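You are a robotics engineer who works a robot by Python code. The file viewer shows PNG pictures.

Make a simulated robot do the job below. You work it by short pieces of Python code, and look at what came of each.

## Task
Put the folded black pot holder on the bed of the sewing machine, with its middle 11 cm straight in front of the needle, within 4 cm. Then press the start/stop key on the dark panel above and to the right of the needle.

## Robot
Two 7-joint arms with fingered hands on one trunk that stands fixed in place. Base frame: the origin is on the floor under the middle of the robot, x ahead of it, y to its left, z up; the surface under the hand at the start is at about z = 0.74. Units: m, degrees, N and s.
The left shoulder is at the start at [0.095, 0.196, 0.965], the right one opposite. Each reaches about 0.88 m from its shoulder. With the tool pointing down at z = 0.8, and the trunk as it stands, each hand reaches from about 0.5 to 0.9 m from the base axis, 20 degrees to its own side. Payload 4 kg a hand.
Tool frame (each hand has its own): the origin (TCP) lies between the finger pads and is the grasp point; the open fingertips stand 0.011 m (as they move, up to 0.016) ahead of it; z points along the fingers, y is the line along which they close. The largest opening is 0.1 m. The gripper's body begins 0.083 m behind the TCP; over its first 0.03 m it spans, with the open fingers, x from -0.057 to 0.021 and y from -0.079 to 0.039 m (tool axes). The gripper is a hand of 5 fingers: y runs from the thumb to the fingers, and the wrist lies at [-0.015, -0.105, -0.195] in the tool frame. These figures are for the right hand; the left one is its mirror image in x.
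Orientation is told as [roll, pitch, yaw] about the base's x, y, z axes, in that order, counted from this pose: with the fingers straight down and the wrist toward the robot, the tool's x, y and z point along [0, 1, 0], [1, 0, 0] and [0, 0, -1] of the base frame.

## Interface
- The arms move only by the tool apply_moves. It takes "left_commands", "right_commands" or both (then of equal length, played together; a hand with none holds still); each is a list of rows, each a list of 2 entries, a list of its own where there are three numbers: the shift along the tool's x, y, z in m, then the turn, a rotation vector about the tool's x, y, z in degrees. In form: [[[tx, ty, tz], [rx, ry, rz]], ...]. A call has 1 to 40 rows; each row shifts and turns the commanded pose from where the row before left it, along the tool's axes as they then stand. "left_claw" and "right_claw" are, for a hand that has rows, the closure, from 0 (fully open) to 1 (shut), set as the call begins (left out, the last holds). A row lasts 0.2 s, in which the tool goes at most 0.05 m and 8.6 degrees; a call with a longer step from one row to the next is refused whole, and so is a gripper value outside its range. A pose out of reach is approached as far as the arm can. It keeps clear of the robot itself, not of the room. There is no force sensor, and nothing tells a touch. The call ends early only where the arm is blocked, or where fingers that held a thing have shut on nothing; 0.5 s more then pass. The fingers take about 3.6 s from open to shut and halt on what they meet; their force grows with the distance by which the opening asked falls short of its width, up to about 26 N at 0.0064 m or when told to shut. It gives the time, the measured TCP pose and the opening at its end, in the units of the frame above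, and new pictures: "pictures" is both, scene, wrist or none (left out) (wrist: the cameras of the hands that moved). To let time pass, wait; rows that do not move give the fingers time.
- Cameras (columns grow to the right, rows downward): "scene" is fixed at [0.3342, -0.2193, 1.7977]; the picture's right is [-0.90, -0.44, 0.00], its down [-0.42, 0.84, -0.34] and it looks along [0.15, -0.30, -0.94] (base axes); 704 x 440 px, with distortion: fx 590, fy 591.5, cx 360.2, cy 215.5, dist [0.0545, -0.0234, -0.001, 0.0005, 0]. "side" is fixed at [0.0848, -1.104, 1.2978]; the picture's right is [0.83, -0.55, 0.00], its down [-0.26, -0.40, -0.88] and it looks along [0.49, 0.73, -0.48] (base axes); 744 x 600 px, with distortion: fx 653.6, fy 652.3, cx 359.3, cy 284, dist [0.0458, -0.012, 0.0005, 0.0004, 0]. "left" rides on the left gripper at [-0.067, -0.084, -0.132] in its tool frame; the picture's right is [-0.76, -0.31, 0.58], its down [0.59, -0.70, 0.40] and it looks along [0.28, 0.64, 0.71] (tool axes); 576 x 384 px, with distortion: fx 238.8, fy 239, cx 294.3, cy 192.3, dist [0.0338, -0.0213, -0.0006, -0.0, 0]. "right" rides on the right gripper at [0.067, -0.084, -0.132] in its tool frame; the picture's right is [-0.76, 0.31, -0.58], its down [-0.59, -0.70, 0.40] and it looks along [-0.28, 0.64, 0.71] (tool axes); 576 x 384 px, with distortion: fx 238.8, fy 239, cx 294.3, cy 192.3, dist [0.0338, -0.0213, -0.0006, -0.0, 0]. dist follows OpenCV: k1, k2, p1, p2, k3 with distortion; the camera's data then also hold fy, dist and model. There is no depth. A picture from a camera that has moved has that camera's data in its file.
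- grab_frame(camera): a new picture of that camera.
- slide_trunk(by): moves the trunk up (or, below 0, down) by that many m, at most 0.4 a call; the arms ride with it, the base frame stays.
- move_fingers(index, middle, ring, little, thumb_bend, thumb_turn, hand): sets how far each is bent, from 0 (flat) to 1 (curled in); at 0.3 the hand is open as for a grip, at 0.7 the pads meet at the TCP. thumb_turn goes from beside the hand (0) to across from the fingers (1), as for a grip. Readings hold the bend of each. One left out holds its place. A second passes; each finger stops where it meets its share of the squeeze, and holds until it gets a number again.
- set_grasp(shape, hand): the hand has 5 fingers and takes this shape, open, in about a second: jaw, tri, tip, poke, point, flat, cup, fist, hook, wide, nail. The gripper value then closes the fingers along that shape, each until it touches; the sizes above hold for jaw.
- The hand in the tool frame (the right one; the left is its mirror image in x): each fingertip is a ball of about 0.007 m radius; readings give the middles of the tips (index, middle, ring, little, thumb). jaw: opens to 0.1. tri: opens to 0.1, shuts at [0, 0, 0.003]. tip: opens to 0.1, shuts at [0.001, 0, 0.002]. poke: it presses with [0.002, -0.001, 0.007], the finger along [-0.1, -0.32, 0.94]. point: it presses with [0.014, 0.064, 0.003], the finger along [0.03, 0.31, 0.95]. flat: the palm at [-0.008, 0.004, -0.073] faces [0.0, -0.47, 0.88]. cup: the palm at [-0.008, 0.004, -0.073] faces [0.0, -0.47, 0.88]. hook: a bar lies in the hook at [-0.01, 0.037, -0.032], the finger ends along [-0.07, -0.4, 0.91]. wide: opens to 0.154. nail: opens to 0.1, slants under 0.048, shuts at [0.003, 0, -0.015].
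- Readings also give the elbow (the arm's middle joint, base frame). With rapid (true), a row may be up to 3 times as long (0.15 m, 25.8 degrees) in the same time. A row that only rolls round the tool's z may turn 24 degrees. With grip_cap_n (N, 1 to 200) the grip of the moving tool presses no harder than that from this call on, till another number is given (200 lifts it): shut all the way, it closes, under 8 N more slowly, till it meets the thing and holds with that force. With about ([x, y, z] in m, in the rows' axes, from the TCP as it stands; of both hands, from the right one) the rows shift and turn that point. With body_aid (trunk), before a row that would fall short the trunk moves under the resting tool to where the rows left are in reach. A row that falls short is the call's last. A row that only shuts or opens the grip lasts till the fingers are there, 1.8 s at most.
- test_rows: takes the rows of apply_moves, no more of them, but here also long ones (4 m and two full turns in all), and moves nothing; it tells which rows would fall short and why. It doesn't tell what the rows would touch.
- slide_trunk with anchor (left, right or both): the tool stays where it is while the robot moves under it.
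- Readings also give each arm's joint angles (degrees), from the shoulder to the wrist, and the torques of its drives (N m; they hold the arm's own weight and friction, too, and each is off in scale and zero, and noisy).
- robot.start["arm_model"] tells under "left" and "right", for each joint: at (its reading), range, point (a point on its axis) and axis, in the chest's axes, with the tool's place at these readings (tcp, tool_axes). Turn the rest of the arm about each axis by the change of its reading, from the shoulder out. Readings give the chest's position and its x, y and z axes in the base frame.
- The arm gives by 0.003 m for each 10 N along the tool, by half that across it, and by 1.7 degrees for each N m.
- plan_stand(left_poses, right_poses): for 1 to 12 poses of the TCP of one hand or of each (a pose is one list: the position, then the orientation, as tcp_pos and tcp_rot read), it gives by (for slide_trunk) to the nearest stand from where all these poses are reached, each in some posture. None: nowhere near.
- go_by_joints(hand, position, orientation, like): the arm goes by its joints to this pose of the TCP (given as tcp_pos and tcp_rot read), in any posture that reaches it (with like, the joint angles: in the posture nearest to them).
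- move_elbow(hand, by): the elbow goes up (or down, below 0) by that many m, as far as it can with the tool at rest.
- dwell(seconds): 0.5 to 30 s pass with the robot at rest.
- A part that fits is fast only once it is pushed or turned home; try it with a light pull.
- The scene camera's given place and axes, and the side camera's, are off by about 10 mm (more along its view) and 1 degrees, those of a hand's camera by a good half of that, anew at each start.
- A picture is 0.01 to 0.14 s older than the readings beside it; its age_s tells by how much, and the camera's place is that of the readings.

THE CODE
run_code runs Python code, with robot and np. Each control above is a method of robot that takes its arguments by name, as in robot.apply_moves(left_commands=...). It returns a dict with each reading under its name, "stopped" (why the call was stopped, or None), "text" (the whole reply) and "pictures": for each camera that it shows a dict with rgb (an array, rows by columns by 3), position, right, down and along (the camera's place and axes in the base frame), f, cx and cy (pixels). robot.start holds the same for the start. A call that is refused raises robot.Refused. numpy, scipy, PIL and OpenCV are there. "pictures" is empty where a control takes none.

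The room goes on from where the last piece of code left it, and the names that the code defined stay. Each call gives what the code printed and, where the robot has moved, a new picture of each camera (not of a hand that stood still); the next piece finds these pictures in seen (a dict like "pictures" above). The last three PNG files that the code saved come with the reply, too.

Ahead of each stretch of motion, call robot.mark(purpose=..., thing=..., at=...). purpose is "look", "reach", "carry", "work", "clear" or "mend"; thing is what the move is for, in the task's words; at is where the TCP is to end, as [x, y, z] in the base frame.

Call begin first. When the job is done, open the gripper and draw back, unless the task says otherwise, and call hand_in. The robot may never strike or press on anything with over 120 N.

Request:
begin()

```text
The code runs in /workdir/runs/start0.
clock: 0.0
left_tcp_pos: [0.6242, -0.0251, 1.1153]
left_tcp_rot: [0.0, 0.0, 0.0]
left_gripper_width: 0.0999
left_shape: jaw
left_bend: [0.3, 0.3, 0.3, 0.3, 0.3, 0.98]
left_fingertips: [[-0.0062, 0.0548, -0.0001], [0.0111, 0.057, 0.0035], [0.0289, 0.0581, 0.0003], [0.0434, 0.0528, -0.0212], [-0.0003, -0.0581, 0.0026]]
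left_joint angles: [122.0, 3.1, -48.9, 66.9, 52.9, -115.2, 47.9]
left_joint torques: [20.59, 2.18, 5.36, -0.47, -0.34, 0.22, 0.0]
left_elbow: [0.4185, 0.1928, 1.0862]
right_tcp_pos: [0.4241, -0.4495, 1.0374]
right_tcp_rot: [-0.1, -0.1, 0.0]
right_gripper_width: 0.0999
right_shape: jaw
right_bend: [0.3, 0.3, 0.3, 0.3, 0.3, 0.98]
right_fingertips: [[0.0069, 0.0555, 0.0004], [-0.0114, 0.0567, 0.0037], [-0.0277, 0.0571, 0.0003], [-0.0428, 0.0535, -0.0216], [-0.0001, -0.0579, 0.0025]]
right_joint angles: [51.4, 116.4, -7.8, 107.5, 113.5, -75.3, 12.7]
right_joint torques: [3.76, 11.01, 6.37, -3.65, -0.15, 0.85, 0.13]
right_elbow: [0.031, -0.5058, 1.1025]
trunk travel left (down, up): [-0.166, 0.58]
chest position: [0.0762, 0.0, 0.9686]
chest axes: [[0.9674, -0.0001, -0.2532], [0.0001, 1.0, 0.0002], [0.2532, -0.0002, 0.9674]]
at 0 s; pictures: scene, right, left, side
```

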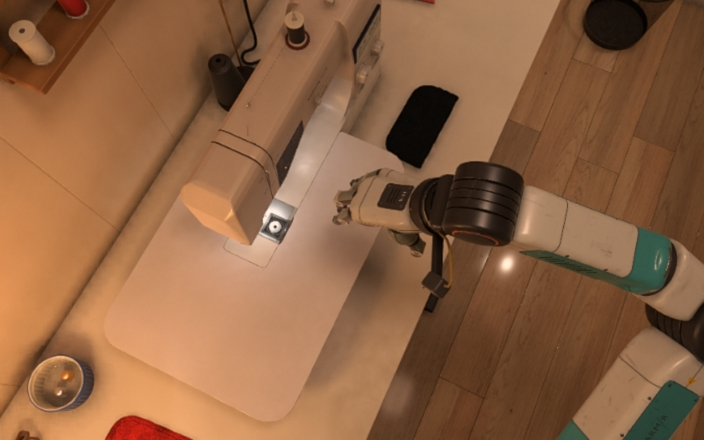

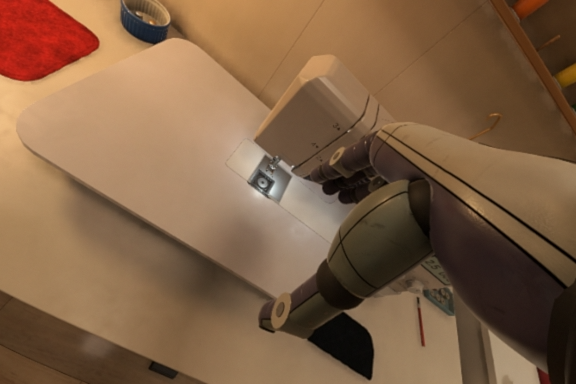

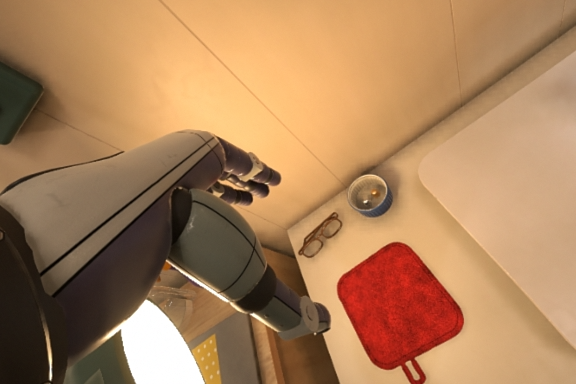

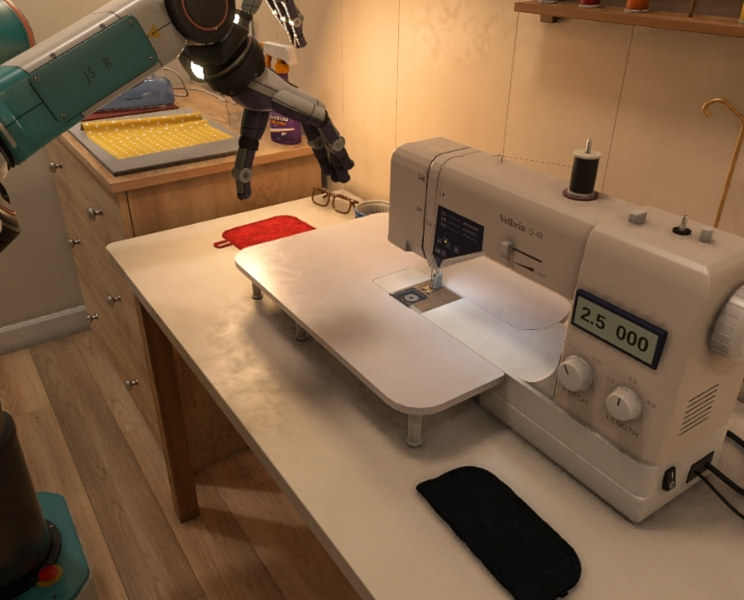

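```python
from PIL import Image
import cv2
S=robot.start
print(S.keys())
for k,p in S['pictures'].items():
    print(k,{a:b for a,b in p.items() if a!='rgb'})
    Image.fromarray(p['rgb']).save(f'{k}0.png')
print(S['arm_model'])
def crop(p,box,s,name):
    im=Image.fromarray(p['rgb'] if isinstance(p,dict) else p).crop(box)
    im=im.resize((int(im.width*s),int(im.height*s)),Image.BICUBIC); im.save(name)
P0=S['pictures']
crop(P0['side'],(370,180,530,330),6,'a.png')
crop(P0['scene'],(200,100,360,280),5,'b.png')
crop(P0['side'],(380,420,620,600),4,'c.png')
```

```text
dict_keys(['stopped', 'text', 'clock', 'left_tcp_pos', 'left_tcp_rot', 'left_gripper_width', 'left_shape', 'left_bend', 'left_fingertips', 'left_joint angles', 'left_joint torques', 'left_elbow', 'right_tcp_pos', 'right_tcp_rot', 'right_gripper_width', 'right_shape', 'right_bend', 'right_fingertips', 'right_joint angles', 'right_joint torques', 'right_elbow', 'trunk travel left (down, up)', 'chest position', 'chest axes', 'pictures', 'arm_model'])
scene {'position': array([ 0.3342, -0.2193,  1.7977]), 'right': array([-0.8961, -0.4439,  0.    ]), 'down': array([-0.4178,  0.8435, -0.3375]), 'along': array([ 0.1498, -0.3024, -0.9413]), 'f': 590.0, 'cx': 360.2, 'cy': 215.5, 'fy': 591.5, 'dist': array([ 0.0545, -0.0234, -0.001 ,  0.0005,  0.    ]), 'model': 'radial', 'age_s': 0.102}
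right {'position': array([ 0.339 , -0.3833,  1.1688]), 'right': array([ 0.3069, -0.7573,  0.5765]), 'down': array([-0.7041, -0.5882, -0.3978]), 'along': array([ 0.6403, -0.2838, -0.7137]), 'f': 238.8, 'cx': 294.3, 'cy': 192.3, 'fy': 239.0, 'dist': array([ 0.0338, -0.0213, -0.0006, -0.    ,  0.    ]), 'model': 'radial', 'age_s': 0.085}
left {'position': array([ 0.5398, -0.0921,  1.2467]), 'right': array([-0.3077, -0.7572, -0.5761]), 'down': array([-0.7039,  0.5886, -0.3977]), 'along': array([ 0.6402,  0.2832, -0.7141]), 'f': 238.8, 'cx': 294.3, 'cy': 192.3, 'fy': 239.0, 'dist': array([ 0.0338, -0.0213, -0.0006, -0.    ,  0.    ]), 'model': 'radial', 'age_s': 0.097}
side {'position': array([ 0.0848, -1.104 ,  1.2978]), 'right': array([ 0.8338, -0.5521,  0.    ]), 'down': array([-0.2624, -0.3963, -0.8798]), 'along': array([ 0.4857,  0.7336, -0.4753]), 'f': 653.6, 'cx': 359.3, 'cy': 284.0, 'fy': 652.3, 'dist': array([ 0.0458, -0.012 ,  0.0005,  0.0004,  0.    ]), 'model': 'radial', 'age_s': 0.109}
{'left': {'at': [122.04, 3.11, -48.94, 66.89, 52.95, -115.17, 47.87], 'range': [[-66.0, 170.0], [-23.0, 147.0], [-147.0, 147.0], [2.0, 144.0], [-164.0, 164.0], [-115.0, 115.0], [-172.0, 172.0]], 'point': [[0.0195, 0.1254, 0.0002], [0.0195, 0.1963, 0.0002], [0.1066, 0.2019, 0.0548], [0.3004, 0.1921, 0.1997], [0.3322, 0.1345, 0.2827], [0.3415, -0.01, 0.4421], [0.3846, -0.01, 0.408]], 'axis': [[0.0, -1.0, 0.0002], [-0.5309, 0.0002, 0.8474], [-0.8462, -0.0543, -0.5301], [0.4305, -0.656, -0.62], [-0.0432, 0.6711, -0.7401], [-0.4601, -0.6709, -0.5815], [-0.7843, 0.0001, 0.6204]], 'slides': [False, False, False, False, False, False, False], 'tcp': [0.4926, -0.0251, 0.2801], 'tool_axes': [[0.0, 1.0, -0.0001], [0.9675, 0.0, 0.2529], [0.2529, -0.0001, -0.9675]]}, 'right': {'at': [51.4, 116.42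, -7.82, 107.55, 113.52, -75.27, 12.69], 'range': [[-66.0, 170.0], [-23.0, 147.0], [-147.0, 147.0], [2.0, 144.0], [-164.0, 164.0], [-115.0, 115.0], [-172.0, 172.0]], 'point': [[0.0195, -0.1251, 0.0002], [0.0195, -0.196, 0.0002], [-0.0163, -0.2882, 0.0288], [-0.0782, -0.5052, 0.1167], [-0.0022, -0.5102, 0.1902], [0.1669, -0.4645, 0.3157], [0.21, -0.4645, 0.2816]], 'axis': [[0.0, -1.0, 0.0002], [-0.6235, -0.0001, -0.7818], [-0.3478, -0.8955, 0.2775], [-0.6088, 0.4409, 0.6596], [0.7847, 0.2123, 0.5824], [0.136, -0.9756, 0.1725], [0.7845, -0.0003, -0.6202]], 'slides': [False, False, False, False, False, False, False], 'tcp': [0.318, -0.4496, 0.1537], 'tool_axes': [[0.0003, 1.0, -0.0001], [0.9674, -0.0003, 0.2533], [0.2533, -0.0002, -0.9674]]}}
at 0 s; pictures: a.png, b.png, c.png
```

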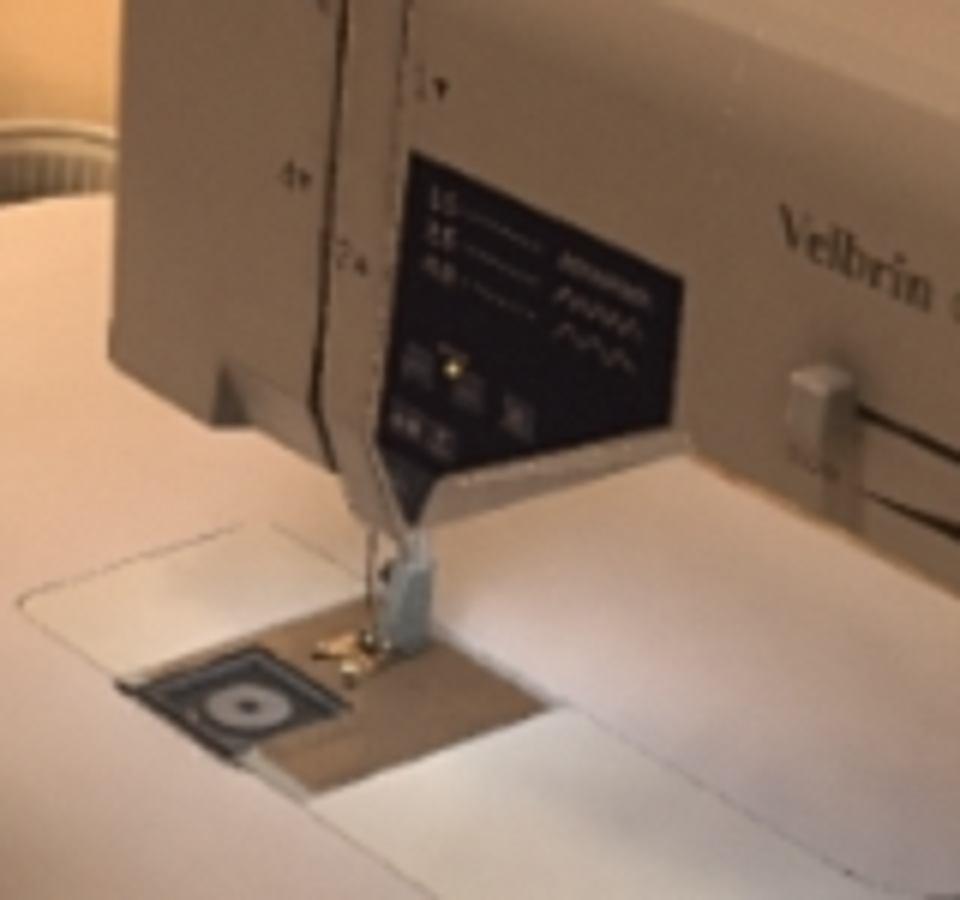

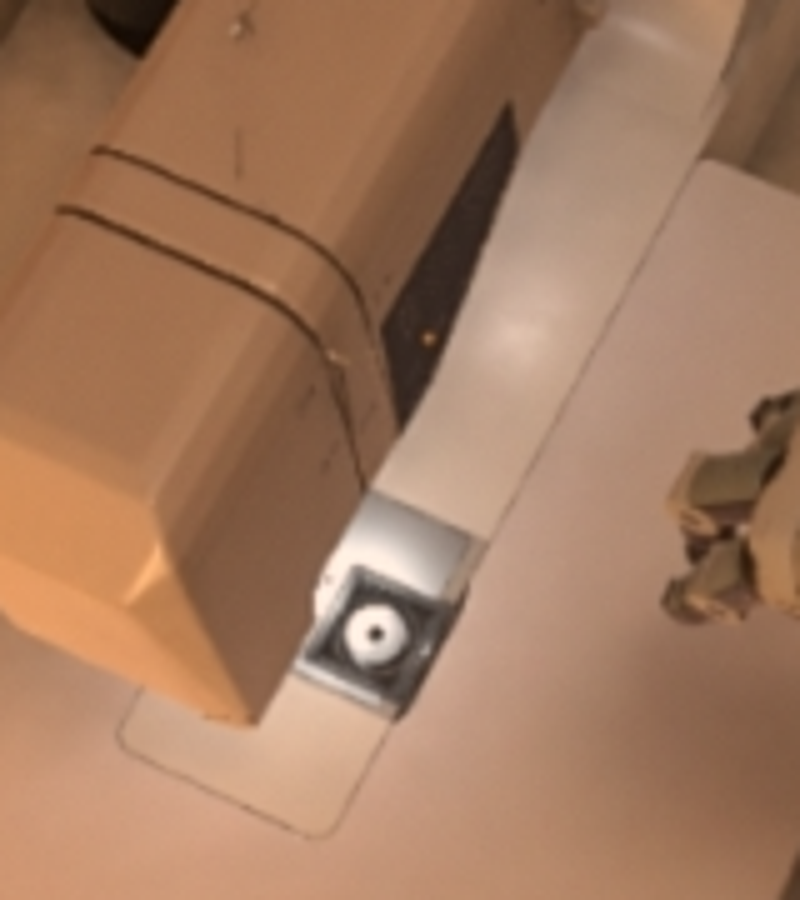

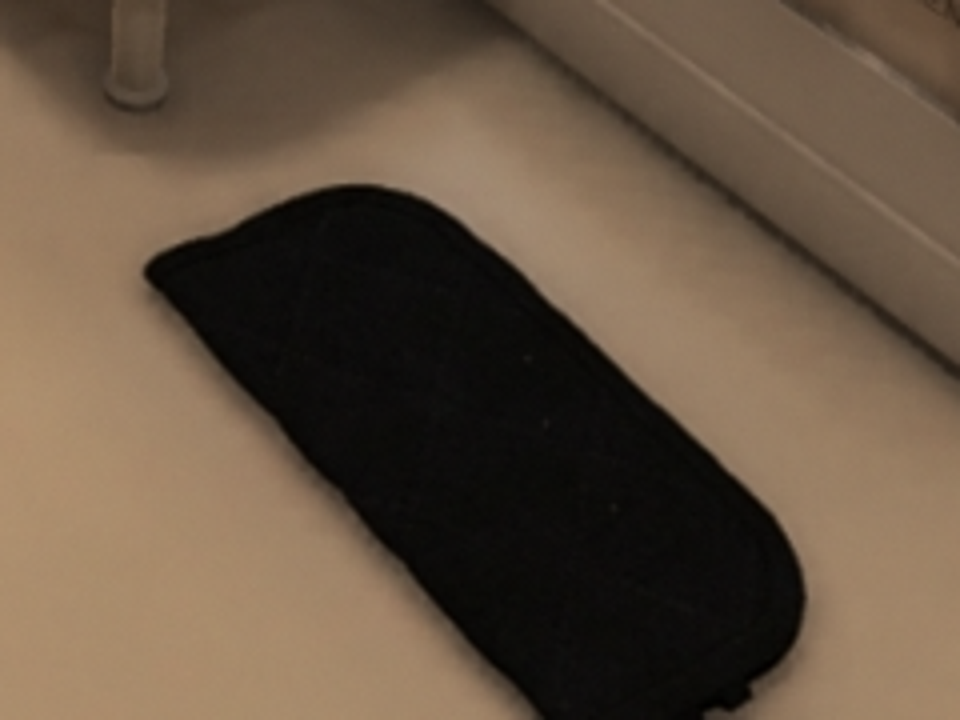

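```python
def KD(p):
    return np.array([[p['f'],0,p['cx']],[0,p.get('fy',p['f']),p['cy']],[0,0,1.]]),np.array(p['dist'],float)
def RR(p): return np.array([p['right'],p['down'],p['along']],float)
def ray(p,uv):
    K,D=KD(p)
    n=cv2.undistortPoints(np.array([[uv]],float),K,D)[0,0]
    d=RR(p).T@np.array([n[0],n[1],1]); return np.array(p['position'],float),d/np.linalg.norm(d)
def onz(p,uv,z):
    o,d=ray(p,uv); return o+d*(z-o[2])/d[2]
def proj(p,X):
    K,D=KD(p); X=np.atleast_2d(np.array(X,float))
    c=(X-np.array(p['position']))@RR(p).T
    return cv2.projectPoints(c,np.zeros(3),np.zeros(3),K,D)[0].reshape(-1,2)
def tri(obs):
    A=np.zeros((3,3));b=np.zeros(3)
    for p,uv in obs:
        o,d=ray(p,uv);M=np.eye(3)-np.outer(d,d);A+=M;b+=M@o
    X=np.linalg.solve(A,b)
    return X,[np.round(proj(p,X)[0]-uv,1) for p,uv in obs]
def cropg(p,box,s,name,g=1.0):
    a=p['rgb'] if isinstance(p,dict) else p
    a=(255*(a/255.)**g).astype(np.uint8)
    crop(a,box,s,name)
np.set_printoptions(precision=4,suppress=True)
cropg(P0['right'],(200,90,380,230),6,'a.png',0.8)
cropg(P0['scene'],(340,60,500,200),6,'b.png',0.5)
cropg(P0['side'],(380,420,620,600),4,'c.png',0.45)
```

```text
at 0 s; pictures: a.png, b.png, c.png
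```

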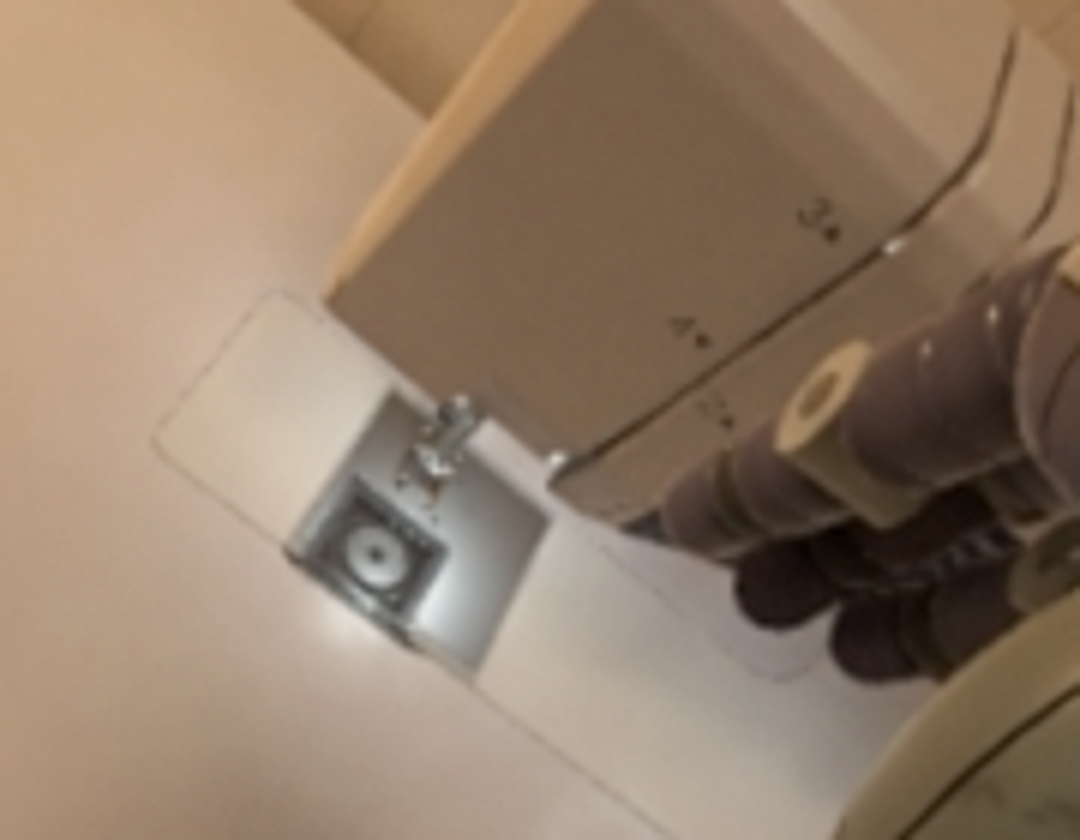

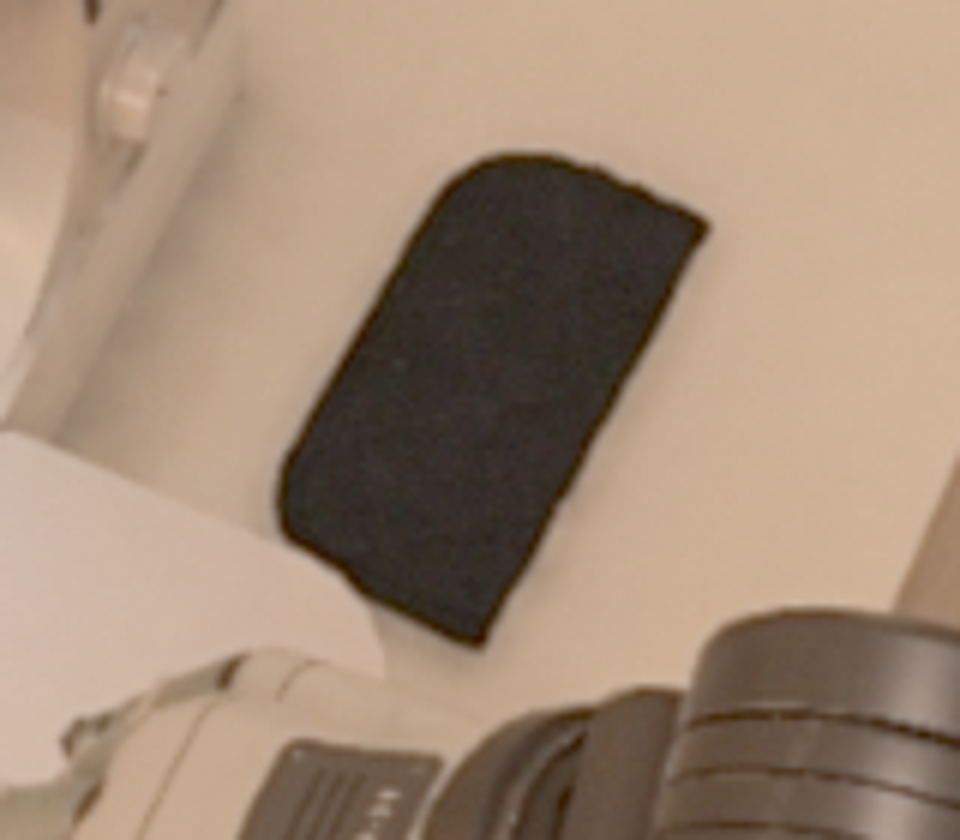

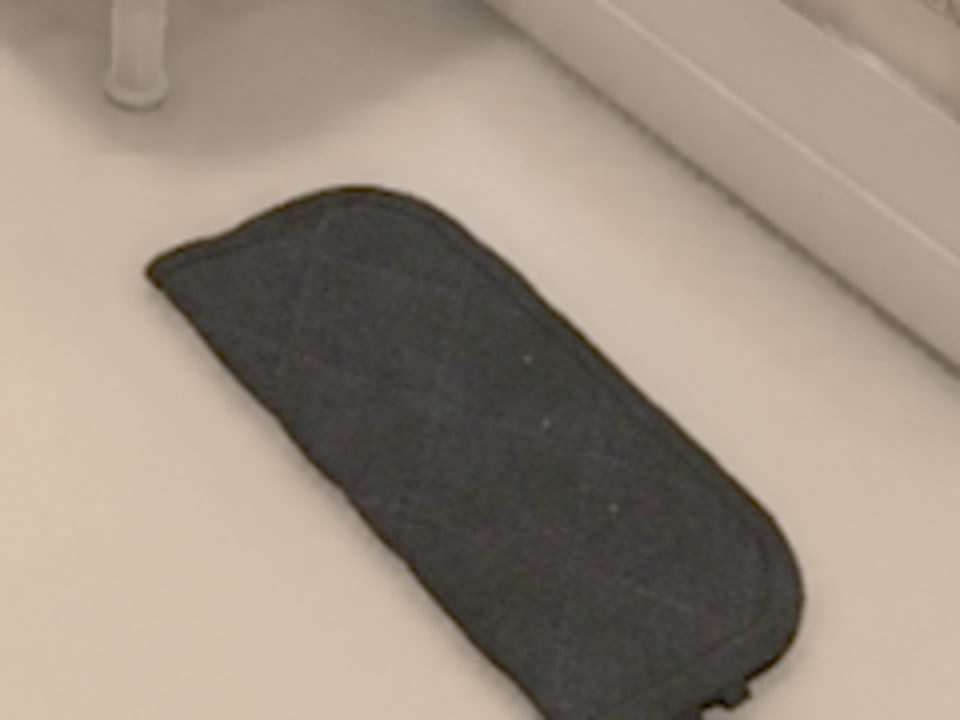

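```python
def U(x0,y0,s,u,v): return np.array([x0+u/s-.5,y0+v/s-.5])
sd=lambda u,v:U(370,180,6,u,v); sc=lambda u,v:U(200,100,5,u,v); rt=lambda u,v:U(200,90,6,u,v)
F={
'bobbin':{'side':sd(247,707),'scene':sc(376,633),'right':rt(375,553)},
'plateFR':{'side':sd(312,797),'scene':sc(487,541),'right':rt(472,686)},
'plateBR':{'side':sd(553,706),'right':rt(553,518)},
'covFL':{'side':sd(115,685),'scene':sc(398,718),'right':rt(285,553)},
'covBR':{'side':sd(352,709),'scene':sc(355,566),'right':rt(449,547)},
'led':{'side':sd(452,369),'scene':sc(429,338)},
'panTL':{'side':sd(412,150),'scene':sc(383,328)},
'panTR':{'side':sd(684,279),'scene':sc(511,100)},
'phNL':{'side':U(380,420,4,146,270),'scene':U(340,60,6,482,647)},
'phNR':{'scene':U(340,60,6,710,227),'right':np.array([371,379.])},
'headBL':{'side':sd(110,357),'scene':sc(252,724),'right':rt(326,300)},
'foot':{'side':sd(370,645),'right':rt(432,468)},
}
for k,o in F.items():
    X,r=tri([(P0[c],uv) for c,uv in o.items()]); print(k,X,r)
from scipy.spatial.transform import Rotation as Rot
R0=np.array([[0,1,0],[1,0,0],[0,0,-1.]]).T
def Rtool(rpy): return Rot.from_euler('xyz',rpy,degrees=True).as_matrix()@R0
def tips(r,h='right'):
    return np.array(r[h+'_tcp_pos'])+np.array(r[h+'_fingertips'])@Rtool(r[h+'_tcp_rot']).T
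def over(p,X,box,s,name,g=0.7):
    a=(255*(p['rgb']/255.)**g).astype(np.uint8)
    im=Image.fromarray(a).crop(box); im=np.array(im.resize((int(im.width*s),int(im.height*s)),Image.BICUBIC))
    for uv in proj(p,X):
        q=((uv+.5-np.array(box[:2]))*s).round().astype(int)
        cv2.circle(im,(int(q[0]),int(q[1])),4,(0,255,0),1)
    Image.fromarray(im).save(name)
T=np.vstack([tips(S),tips(S,'left')])
over(P0['side'],T,(200,0,380,220),4,'a.png')
over(P0['scene'],T,(320,150,460,280),6,'b.png')
over(P0['right'],T[:5],(240,120,440,384),4,'c.png')
```

```text
bobbin [ 0.6127 -0.4493  0.8264] [array([ 2.2, -1.9]), array([ 0.6, -0.5]), array([-2.3,  1. ])]
plateFR [ 0.5941 -0.4959  0.8286] [array([ 1.2, -1.2]), array([ 0.5, -0.7]), array([-1.6,  0.4])]
plateBR [ 0.668  -0.4965  0.8315] [array([ 1.5, -1.8]), array([-1.2,  1.2])]
covFL [ 0.5904 -0.4257  0.8284] [array([ 2.4, -1.9]), array([ 0.7, -0.7]), array([-2.7,  1. ])]
covBR [ 0.6305 -0.4676  0.8291] [array([ 2.1, -2. ]), array([ 0.8, -0.8]), array([-2.5,  0.8])]
led [ 0.612  -0.514   0.9399] [array([ 1.2, -0.5]), array([0.6, 0.9])]
panTL [ 0.6118 -0.4956  0.9848] [array([ 0.8, -0.4]), array([0.4, 0.7])]
panTR [ 0.6132 -0.5802  0.9849] [array([ 1.4, -0.7]), array([0.6, 1.1])]
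phNL [ 0.4373 -0.6932  0.7515] [array([ 3.5, -1.2]), array([1.3, 1.7])]
phNR [ 0.4357 -0.8688  0.7528] [array([0.2, 0. ]), array([-0. , -0.2])]
headBL [ 0.6124 -0.3896  0.8977] [array([ 2.1, -1.7]), array([ 1.1, -1.2]), array([-3.3,  0.4])]
foot [ 0.6482 -0.4515  0.8342] [array([ 1.8, -2. ]), array([-1.5,  1.5])]
at 0 s; pictures: a.png, b.png, c.png
```

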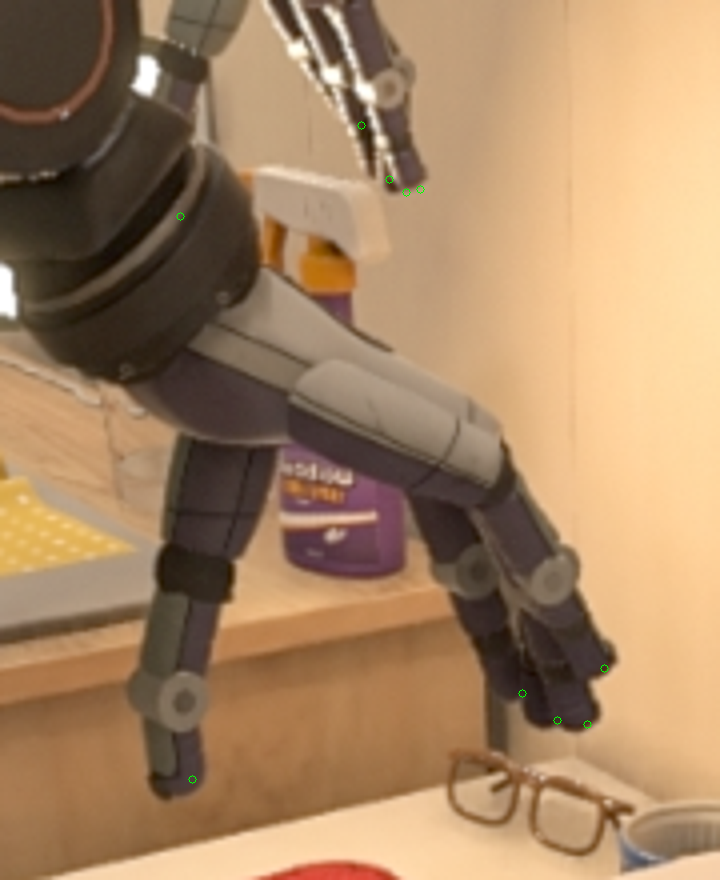

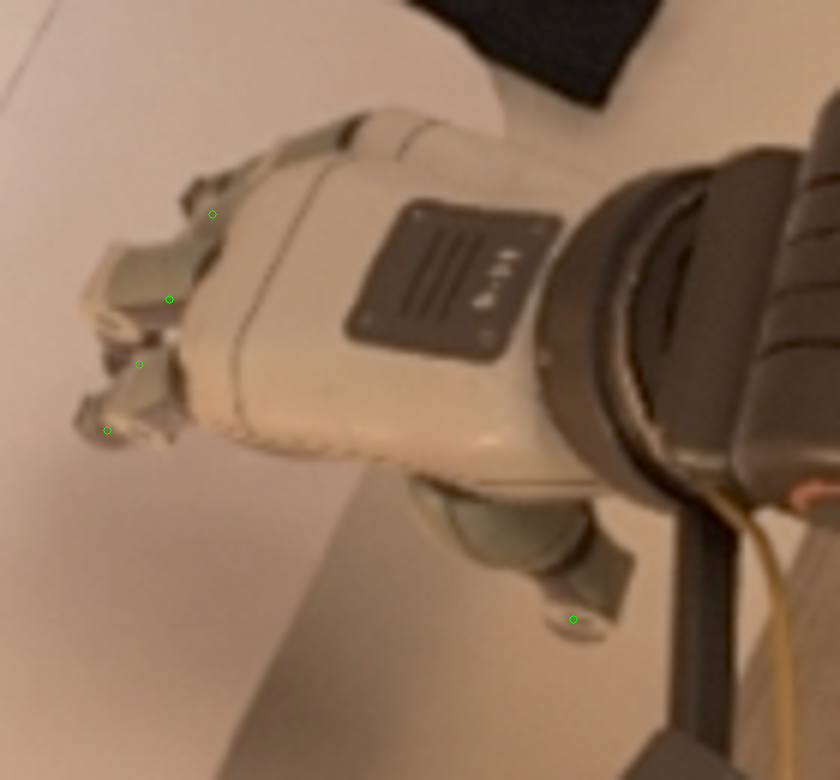

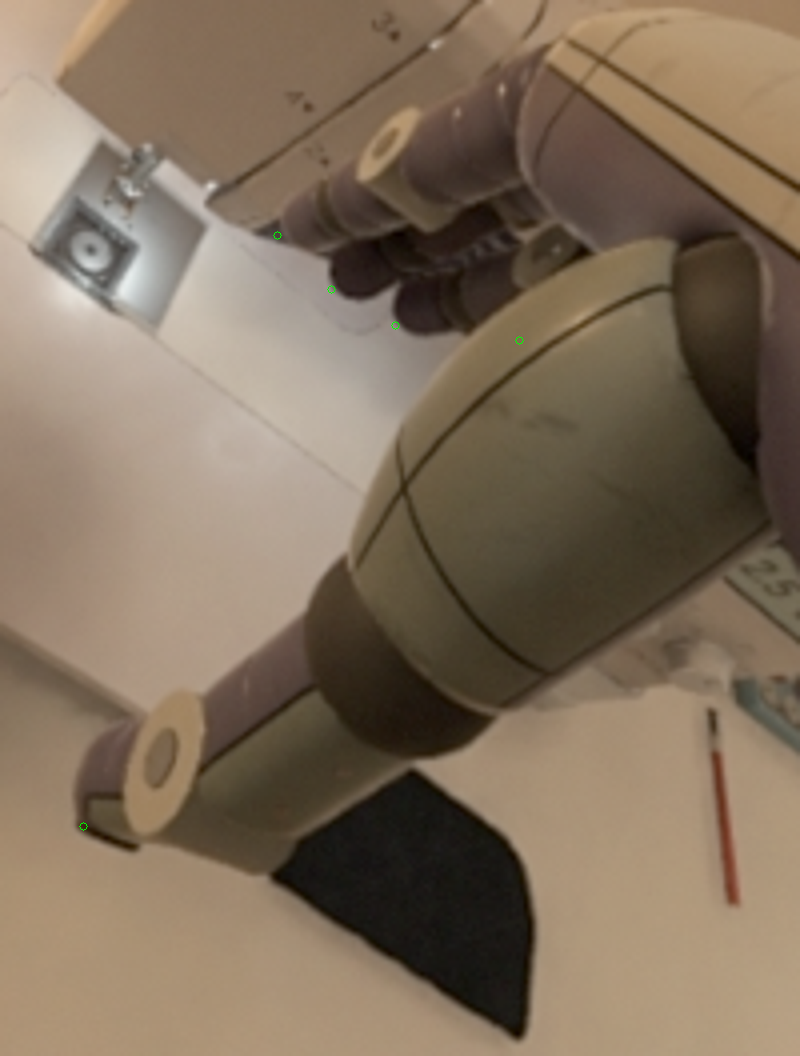

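```python
def outline(p,box,z,th=40):
    a=p['rgb'].max(2); m=np.zeros(a.shape,np.uint8); m[box[1]:box[3],box[0]:box[2]]=a[box[1]:box[3],box[0]:box[2]]<th
    cs,_=cv2.findContours(m,cv2.RETR_EXTERNAL,cv2.CHAIN_APPROX_NONE); c=max(cs,key=cv2.contourArea)[:,0]
    X=np.array([onz(p,uv,z) for uv in c.astype(float)]); return X
for c,box in (('scene',(380,75,465,170)),('side',(405,455,600,600))):
    X=outline(P0[c],box,0.75,70); print(c,cv2.minAreaRect((X[:,:2]*1000).astype(np.float32)))
def ortho(p,z,xr,yr,res=0.001,g=0.7,grid=0.05):
    xs=np.arange(xr[1],xr[0],-res); ys=np.arange(yr[1],yr[0],-res)
    Y,X=np.meshgrid(ys,xs); uv=proj(p,np.stack([X.ravel(),Y.ravel(),np.full(X.size,z)],1)).astype(np.float32)
    a=(255*(p['rgb']/255.)**g).astype(np.uint8)
    im=cv2.remap(a,uv[:,0].reshape(X.shape),uv[:,1].reshape(X.shape),cv2.INTER_CUBIC)
    if grid:
      for x in np.arange(np.ceil(xr[0]/grid)*grid,xr[1],grid):
        r=int(round((xr[1]-x)/res)); cv2.line(im,(0,r),(im.shape[1],r),(0,200,255),1); cv2.putText(im,f'{x:.2f}',(0,r-2),0,0.4,(0,0,255))
      for y in np.arange(np.ceil(yr[0]/grid)*grid,yr[1],grid):
        r=int(round((yr[1]-y)/res)); cv2.line(im,(r,0),(r,im.shape[0]),(0,200,255),1); cv2.putText(im,f'{y:.2f}',(r+1,12),0,0.4,(0,0,255))
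    return im
Image.fromarray(ortho(P0['scene'],0.828,(0.3,0.9),(-1.0,-0.1))).save('a.png')
Image.fromarray(ortho(P0['scene'],0.748,(0.3,0.7),(-1.05,-0.55),0.0005)).save('b.png')
Image.fromarray(ortho(P0['side'],0.828,(0.3,0.9),(-1.0,-0.1))).save('c.png')
```

```text
scene ((482.00091552734375, -784.0156860351562), (181.3783721923828, 89.40254211425781), 88.56800842285156)
side ((472.476318359375, -782.0679931640625), (182.64541625976562, 91.94802856445312), 86.78497314453125)
at 0 s; pictures: a.png, b.png, c.png
```

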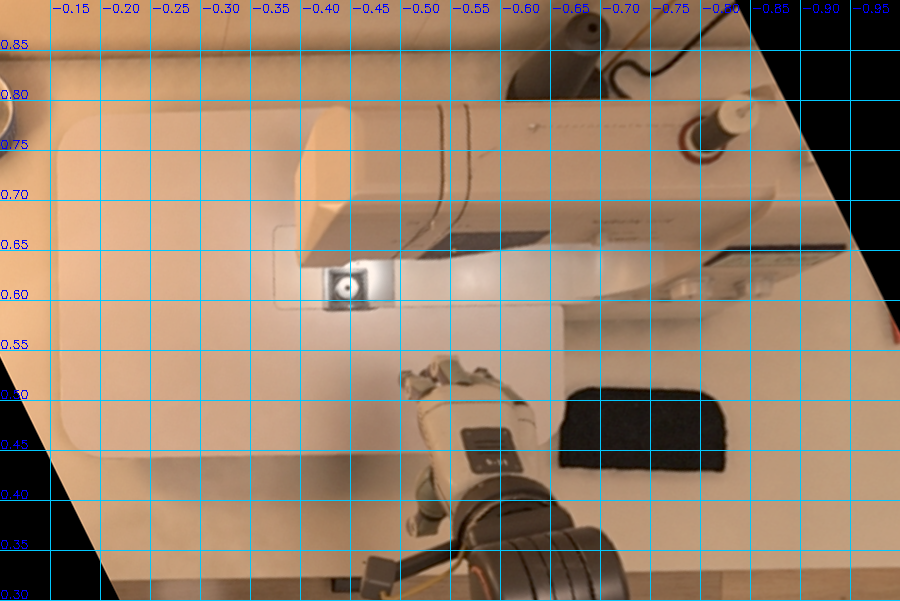

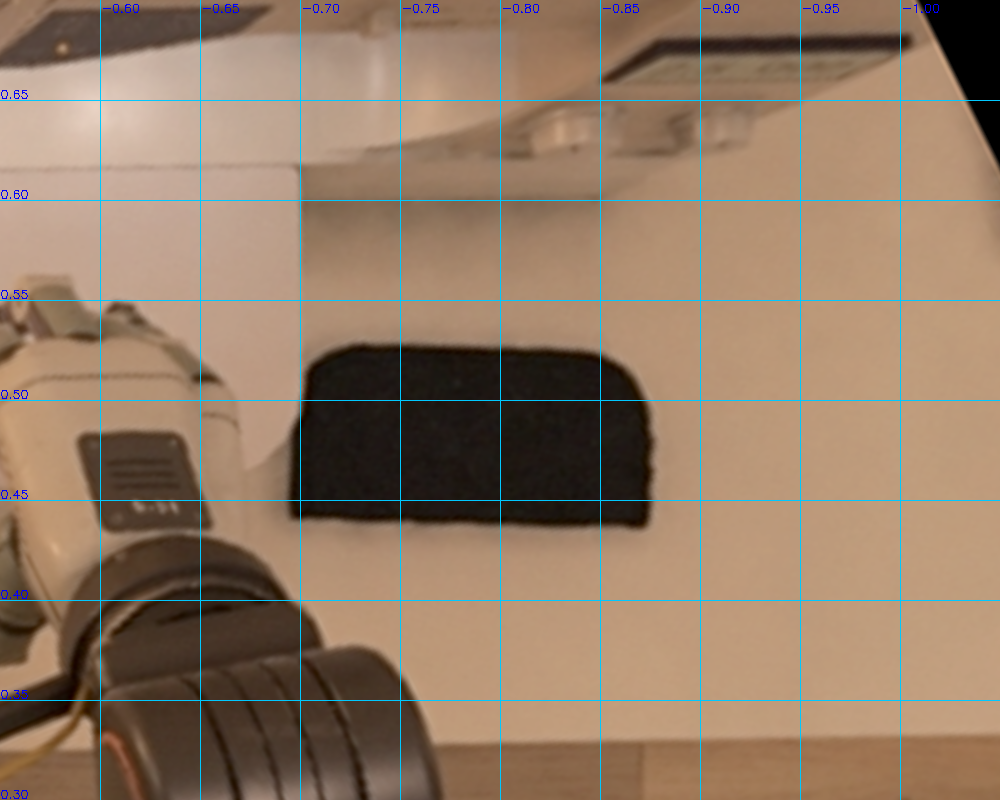

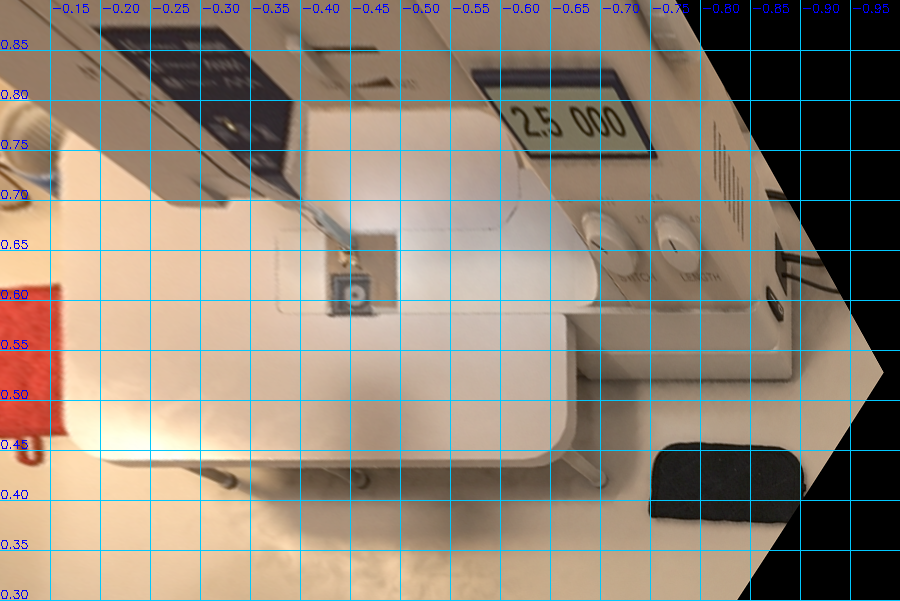

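```python
from scipy.spatial.transform import Slerp
last=S
def pose(r=None):
    r=r or last; return np.array(r['right_tcp_pos'],float),Rtool(r['right_tcp_rot'])
def rpy(R): return Rot.from_matrix(R@R0.T).as_euler('xyz',degrees=True)
def torows(poses,start=None):
    p,R=start or pose(); rows=[]
    for q,Q in poses:
        rows.append([(R.T@(q-p)).round(5).tolist(),Rot.from_matrix(R.T@Q).as_rotvec(degrees=True).round(3).tolist()]); p,R=q,Q
    return rows
def bez(ctrl,R1,n,start=None,ease=True,rspan=(0,1)):
    p,R=start or pose(); C=np.array([p]+[np.array(c,float) for c in ctrl])
    t=np.linspace(0,1,400); B=np.repeat(C[:,None,:],len(t),1)
    while len(B)>1: B=B[:-1]*(1-t)[None,:,None]+B[1:]*t[None,:,None]
    B=B[0]; L=np.r_[0,np.cumsum(np.linalg.norm(np.diff(B,axis=0),axis=1))]+t*1e-9; L/=L[-1]
    sl=Slerp([0,1],Rot.from_matrix([R,R1])); out=[]
    for i in range(1,n+1):
        s=i/n
        if ease: s=0.4*s+0.6*(3*s*s-2*s**3)
        q=np.array([np.interp(s,L,B[:,k]) for k in range(3)])
        out.append((q,sl(np.clip((s-rspan[0])/(rspan[1]-rspan[0]),0,1)).as_matrix()))
    return out
for o in ([0,0,-2],[-5,0,-2],[-10,0,-2]):
    r=robot.test_rows(right_commands=torows([(np.array([0.478,-0.778,0.85]),Rtool(o)),(np.array([0.478,-0.778,0.75]),Rtool(o))]))
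    print(o,r['text'])
r=robot.plan_stand(right_poses=[[0.478,-0.78,0.75,0,0,-2],[0.478,-0.78,0.87,0,0,-2],[0.535,-0.45,0.84,0,0,0]]); print(r['text'])
```

```text
[0, 0, -2] every row is in reach
right fingertips at the last pose, as now bent (base frame): [[0.531, -0.774, 0.749], [0.533, -0.791, 0.745], [0.532, -0.808, 0.749], [0.528, -0.823, 0.77], [0.418, -0.776, 0.746]]
[-5, 0, -2] every row is in reach
right fingertips at the last pose, as now bent (base frame): [[0.531, -0.774, 0.749], [0.533, -0.791, 0.746], [0.532, -0.808, 0.752], [0.528, -0.821, 0.774], [0.418, -0.776, 0.746]]
[-10, 0, -2] every row is in reach
right fingertips at the last pose, as now bent (base frame): [[0.531, -0.774, 0.748], [0.533, -0.791, 0.747], [0.532, -0.807, 0.754], [0.528, -0.818, 0.777], [0.418, -0.776, 0.746]]
by: None
at 0 s; pictures: scene, side
```

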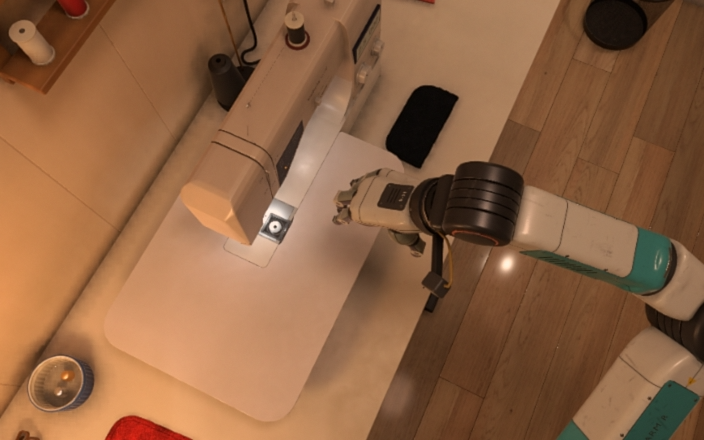

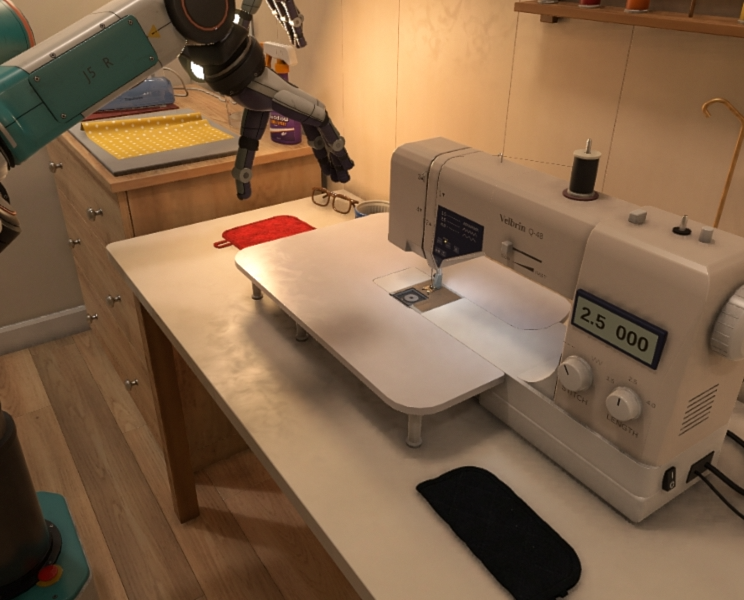

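```python
for q in [[0.478,-0.78,0.75,0,0,-2],[0.478,-0.78,0.87,0,0,-2],[0.535,-0.45,0.84,0,0,0],[0.478,-0.77,0.75,-5,0,-2]]:
    print(q,robot.plan_stand(right_poses=[q])['text'])
o=[0,0,-2]
W=[([0.478,-0.778,0.81],o),([0.478,-0.778,0.75],o),([0.475,-0.775,0.89],o),([0.5,-0.45,0.89],[0,0,0]),([0.535,-0.445,0.84],[0,0,0])]
print(robot.test_rows(right_commands=torows([(np.array(a),Rtool(b)) for a,b in W]))['text'])
```

```text
[0.478, -0.78, 0.75, 0, 0, -2] by: None
[0.478, -0.78, 0.87, 0, 0, -2] by: None
[0.535, -0.45, 0.84, 0, 0, 0] by: 0.0
[0.478, -0.77, 0.75, -5, 0, -2] by: -0.1
every row is in reach
right fingertips at the last pose, as now bent (base frame): [[0.588, -0.439, 0.84], [0.59, -0.456, 0.836], [0.59, -0.473, 0.84], [0.586, -0.488, 0.861], [0.475, -0.445, 0.837]]
at 0 s; pictures: scene, side
```

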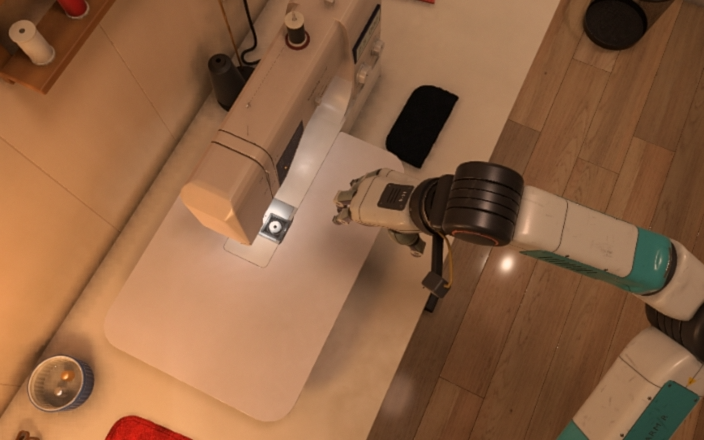

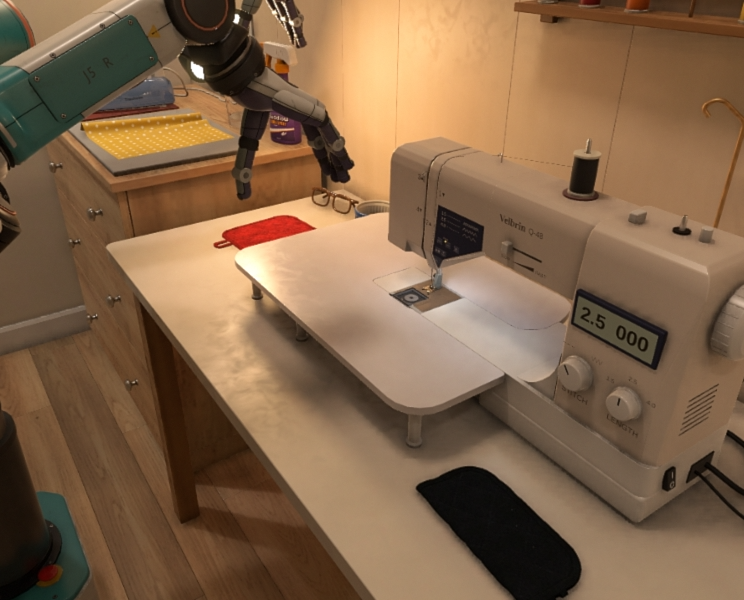

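```python
AM=S['arm_model']['right']
def fk(q,r=None):
    r=r or last
    pts=np.array(AM['point']+[AM['tcp']],float); ax=np.array(AM['axis'],float); Rt=np.array(AM['tool_axes'],float).T
    for i in range(7):
        Q=Rot.from_rotvec(ax[i]/np.linalg.norm(ax[i])*np.radians(q[i]-AM['at'][i])).as_matrix()
        pts[i+1:]=(pts[i+1:]-pts[i])@Q.T+pts[i]; ax[i+1:]=ax[i+1:]@Q.T; Rt=Q@Rt
    C=np.array(r['chest axes']).T
    return pts@C.T+np.array(r['chest position']),C@Rt
for e in (2,10,20,30,40,50,60):
    q=list(AM['at']);q[3]=e;p,_=fk(q);print(e,np.linalg.norm(p[5]-p[1]))
p,R=fk(AM['at']);print(p)
for a,o in (([0.478,-0.778,0.75],[0,0,-2]),([0.475,-0.775,0.87],[0,0,-2]),([0.478,-0.778,0.75],[-3,0,-2])):
    w=np.array(a)+Rtool(o)@np.array([-0.015,-0.105,-0.195]);print(np.linalg.norm(w-p[1]))
def camat(p,R):
    c=dict(P0['right']); p0,Ra=pose(S)
    c['position']=p+R@Ra.T@(P0['right']['position']-p0)
    for k in('right','down','along'): c[k]=R@Ra.T@P0['right'][k]
    return c
PH=np.array([[0.437,-0.693,0.75],[0.433,-0.872,0.75],[0.52,-0.872,0.75],[0.524,-0.695,0.75]])
for a in ([0.445,-0.60,0.96],[0.455,-0.66,0.93],[0.47,-0.76,0.86],[0.478,-0.778,0.81],[0.478,-0.778,0.78],[0.535,-0.45,0.84]):
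    c=camat(np.array(a),Rtool([0,0,-2])); print(a,proj(c,[0.612,-0.51,0.925]),proj(c,PH).round().tolist())
```

```text
2 0.6610253524130392
10 0.6628643503183852
20 0.6606293786481574
30 0.6533746334142607
40 0.6411555363088648
50 0.6240655075115122
60 0.602235303896139
[[ 0.0951 -0.1251  0.9638]
 [ 0.0951 -0.196   0.9638]
 [ 0.0677 -0.2882  1.0005]
 [ 0.03   -0.5052  1.1012]
 [ 0.1222 -0.5102  1.1531]
 [ 0.3175 -0.4646  1.2317]
 [ 0.3506 -0.4646  1.1878]
 [ 0.4227 -0.4497  1.0367]]
0.6552585360978046
0.6588179419181404
0.6461577010453328
[0.445, -0.6, 0.96] [[256.9917  79.3331]] [[258.0, 314.0], [347.0, 362.0], [353.0, 307.0], [279.0, 259.0]]
[0.455, -0.66, 0.93] [[214.7275  13.5394]] [[227.0, 302.0], [332.0, 358.0], [341.0, 297.0], [256.0, 242.0]]
[0.47, -0.76, 0.86] [[ 128.9611 -152.8227]] [[149.0, 265.0], [306.0, 347.0], [323.0, 271.0], [204.0, 192.0]]
[0.478, -0.778, 0.81] [[553.7238 860.4667]] [[125.0, 249.0], [324.0, 354.0], [340.0, 262.0], [199.0, 164.0]]
[0.478, -0.778, 0.78] [[2128.1209 6148.4521]] [[129.0, 237.0], [349.0, 357.0], [361.0, 257.0], [210.0, 146.0]]
[0.535, -0.45, 0.84] [[457.8558 157.8944]] [[400.0, 462.0], [484.0, 486.0], [478.0, 408.0], [403.0, 364.0]]
at 0 s; pictures: none, as the robot has not moved
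```

```python
LOG=[]
def go(poses,claw=None,pictures='both',**kw):
    global last
    a=dict(right_commands=torows(poses),pictures=pictures,**kw)
    if claw is not None: a['right_claw']=claw
    last=robot.apply_moves(**a); LOG.append(last)
    print('stopped',last['stopped'],'t',last['clock'],last['right_tcp_pos'],last['right_tcp_rot'],'w',last['right_gripper_width'],'\n q',last['right_joint angles'],'tq',last['right_joint torques'],'chest',last['chest position'])
    return last
robot.mark(purpose='reach',thing='folded black pot holder',at=[0.478,-0.776,0.752])
r1=go(bez([[0.435,-0.54,1.0],[0.452,-0.63,0.955]],Rtool([-1,0,-1]),6,ease=False),pictures='both')
r2=go(bez([[0.476,-0.77,0.89],[0.477,-0.776,0.80]],Rtool([-2,0,-2]),8))
```

```text
stopped None t 2.3 [0.4505, -0.6306, 0.9541] [-0.6, 0.0, -0.9] w 0.0999 
 q [55.1, 104.6, -23.4, 80.5, 107.4, -73.4, -15.0] tq [4.69, 13.57, 7.4, -0.93, 0.1, 0.76, 0.16] chest [0.0761, -0.0003, 0.9704]
stopped None t 5.1 [0.4776, -0.7768, 0.8016] [-2.3, 0.1, -2.1] w 0.0999 
 q [-29.7, 103.2, 24.1, 35.9, 140.6, -59.7, -54.7] tq [8.69, 15.16, 4.81, -3.44, 0.51, 0.54, 0.1] chest [0.0764, -0.0004, 0.9699]
at 5 s; pictures: scene, right, side
```

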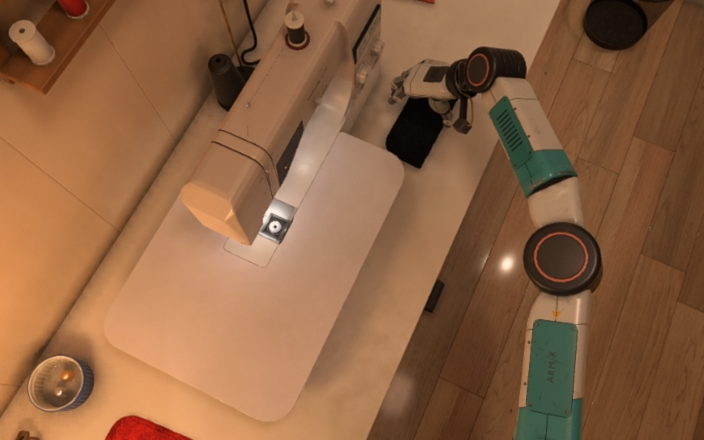

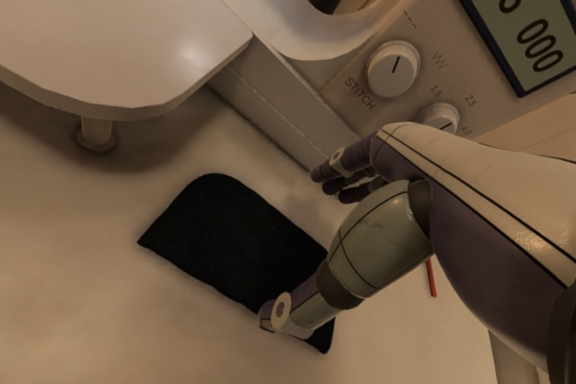

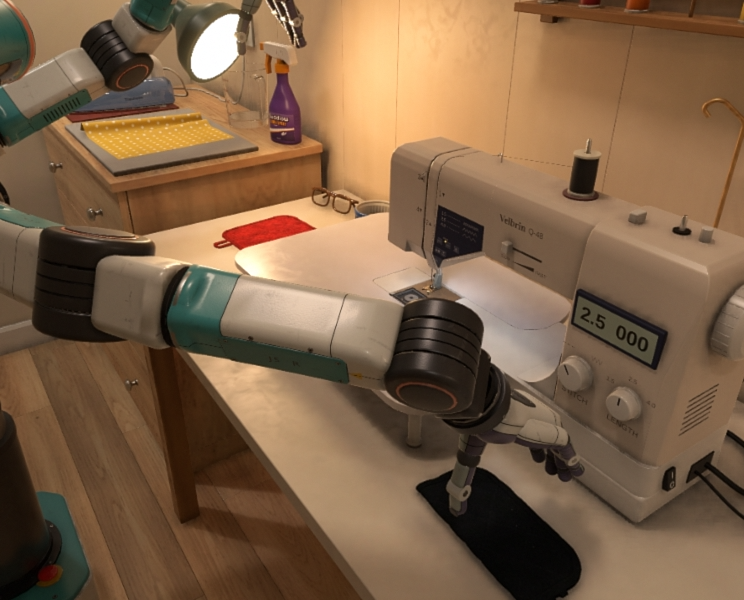

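```python
P1=r1['pictures'];P2=r2['pictures']
cropg(P1['right'],(0,0,576,384),2,'a.png',0.7)
cropg(P2['right'],(110,150,360,370),4,'b.png',0.45)
over(P2['side'],tips(r2),(400,420,620,600),5,'c.png',0.5)
```

```text
Traceback (most recent call last):
  File "code9", line 5, in <module>
    over(P2['side'],tips(r2),(400,420,620,600),5,'c.png',0.5)
         ~~^^^^^^^^
KeyError: 'side'
at 5 s; pictures: a.png, b.png
```

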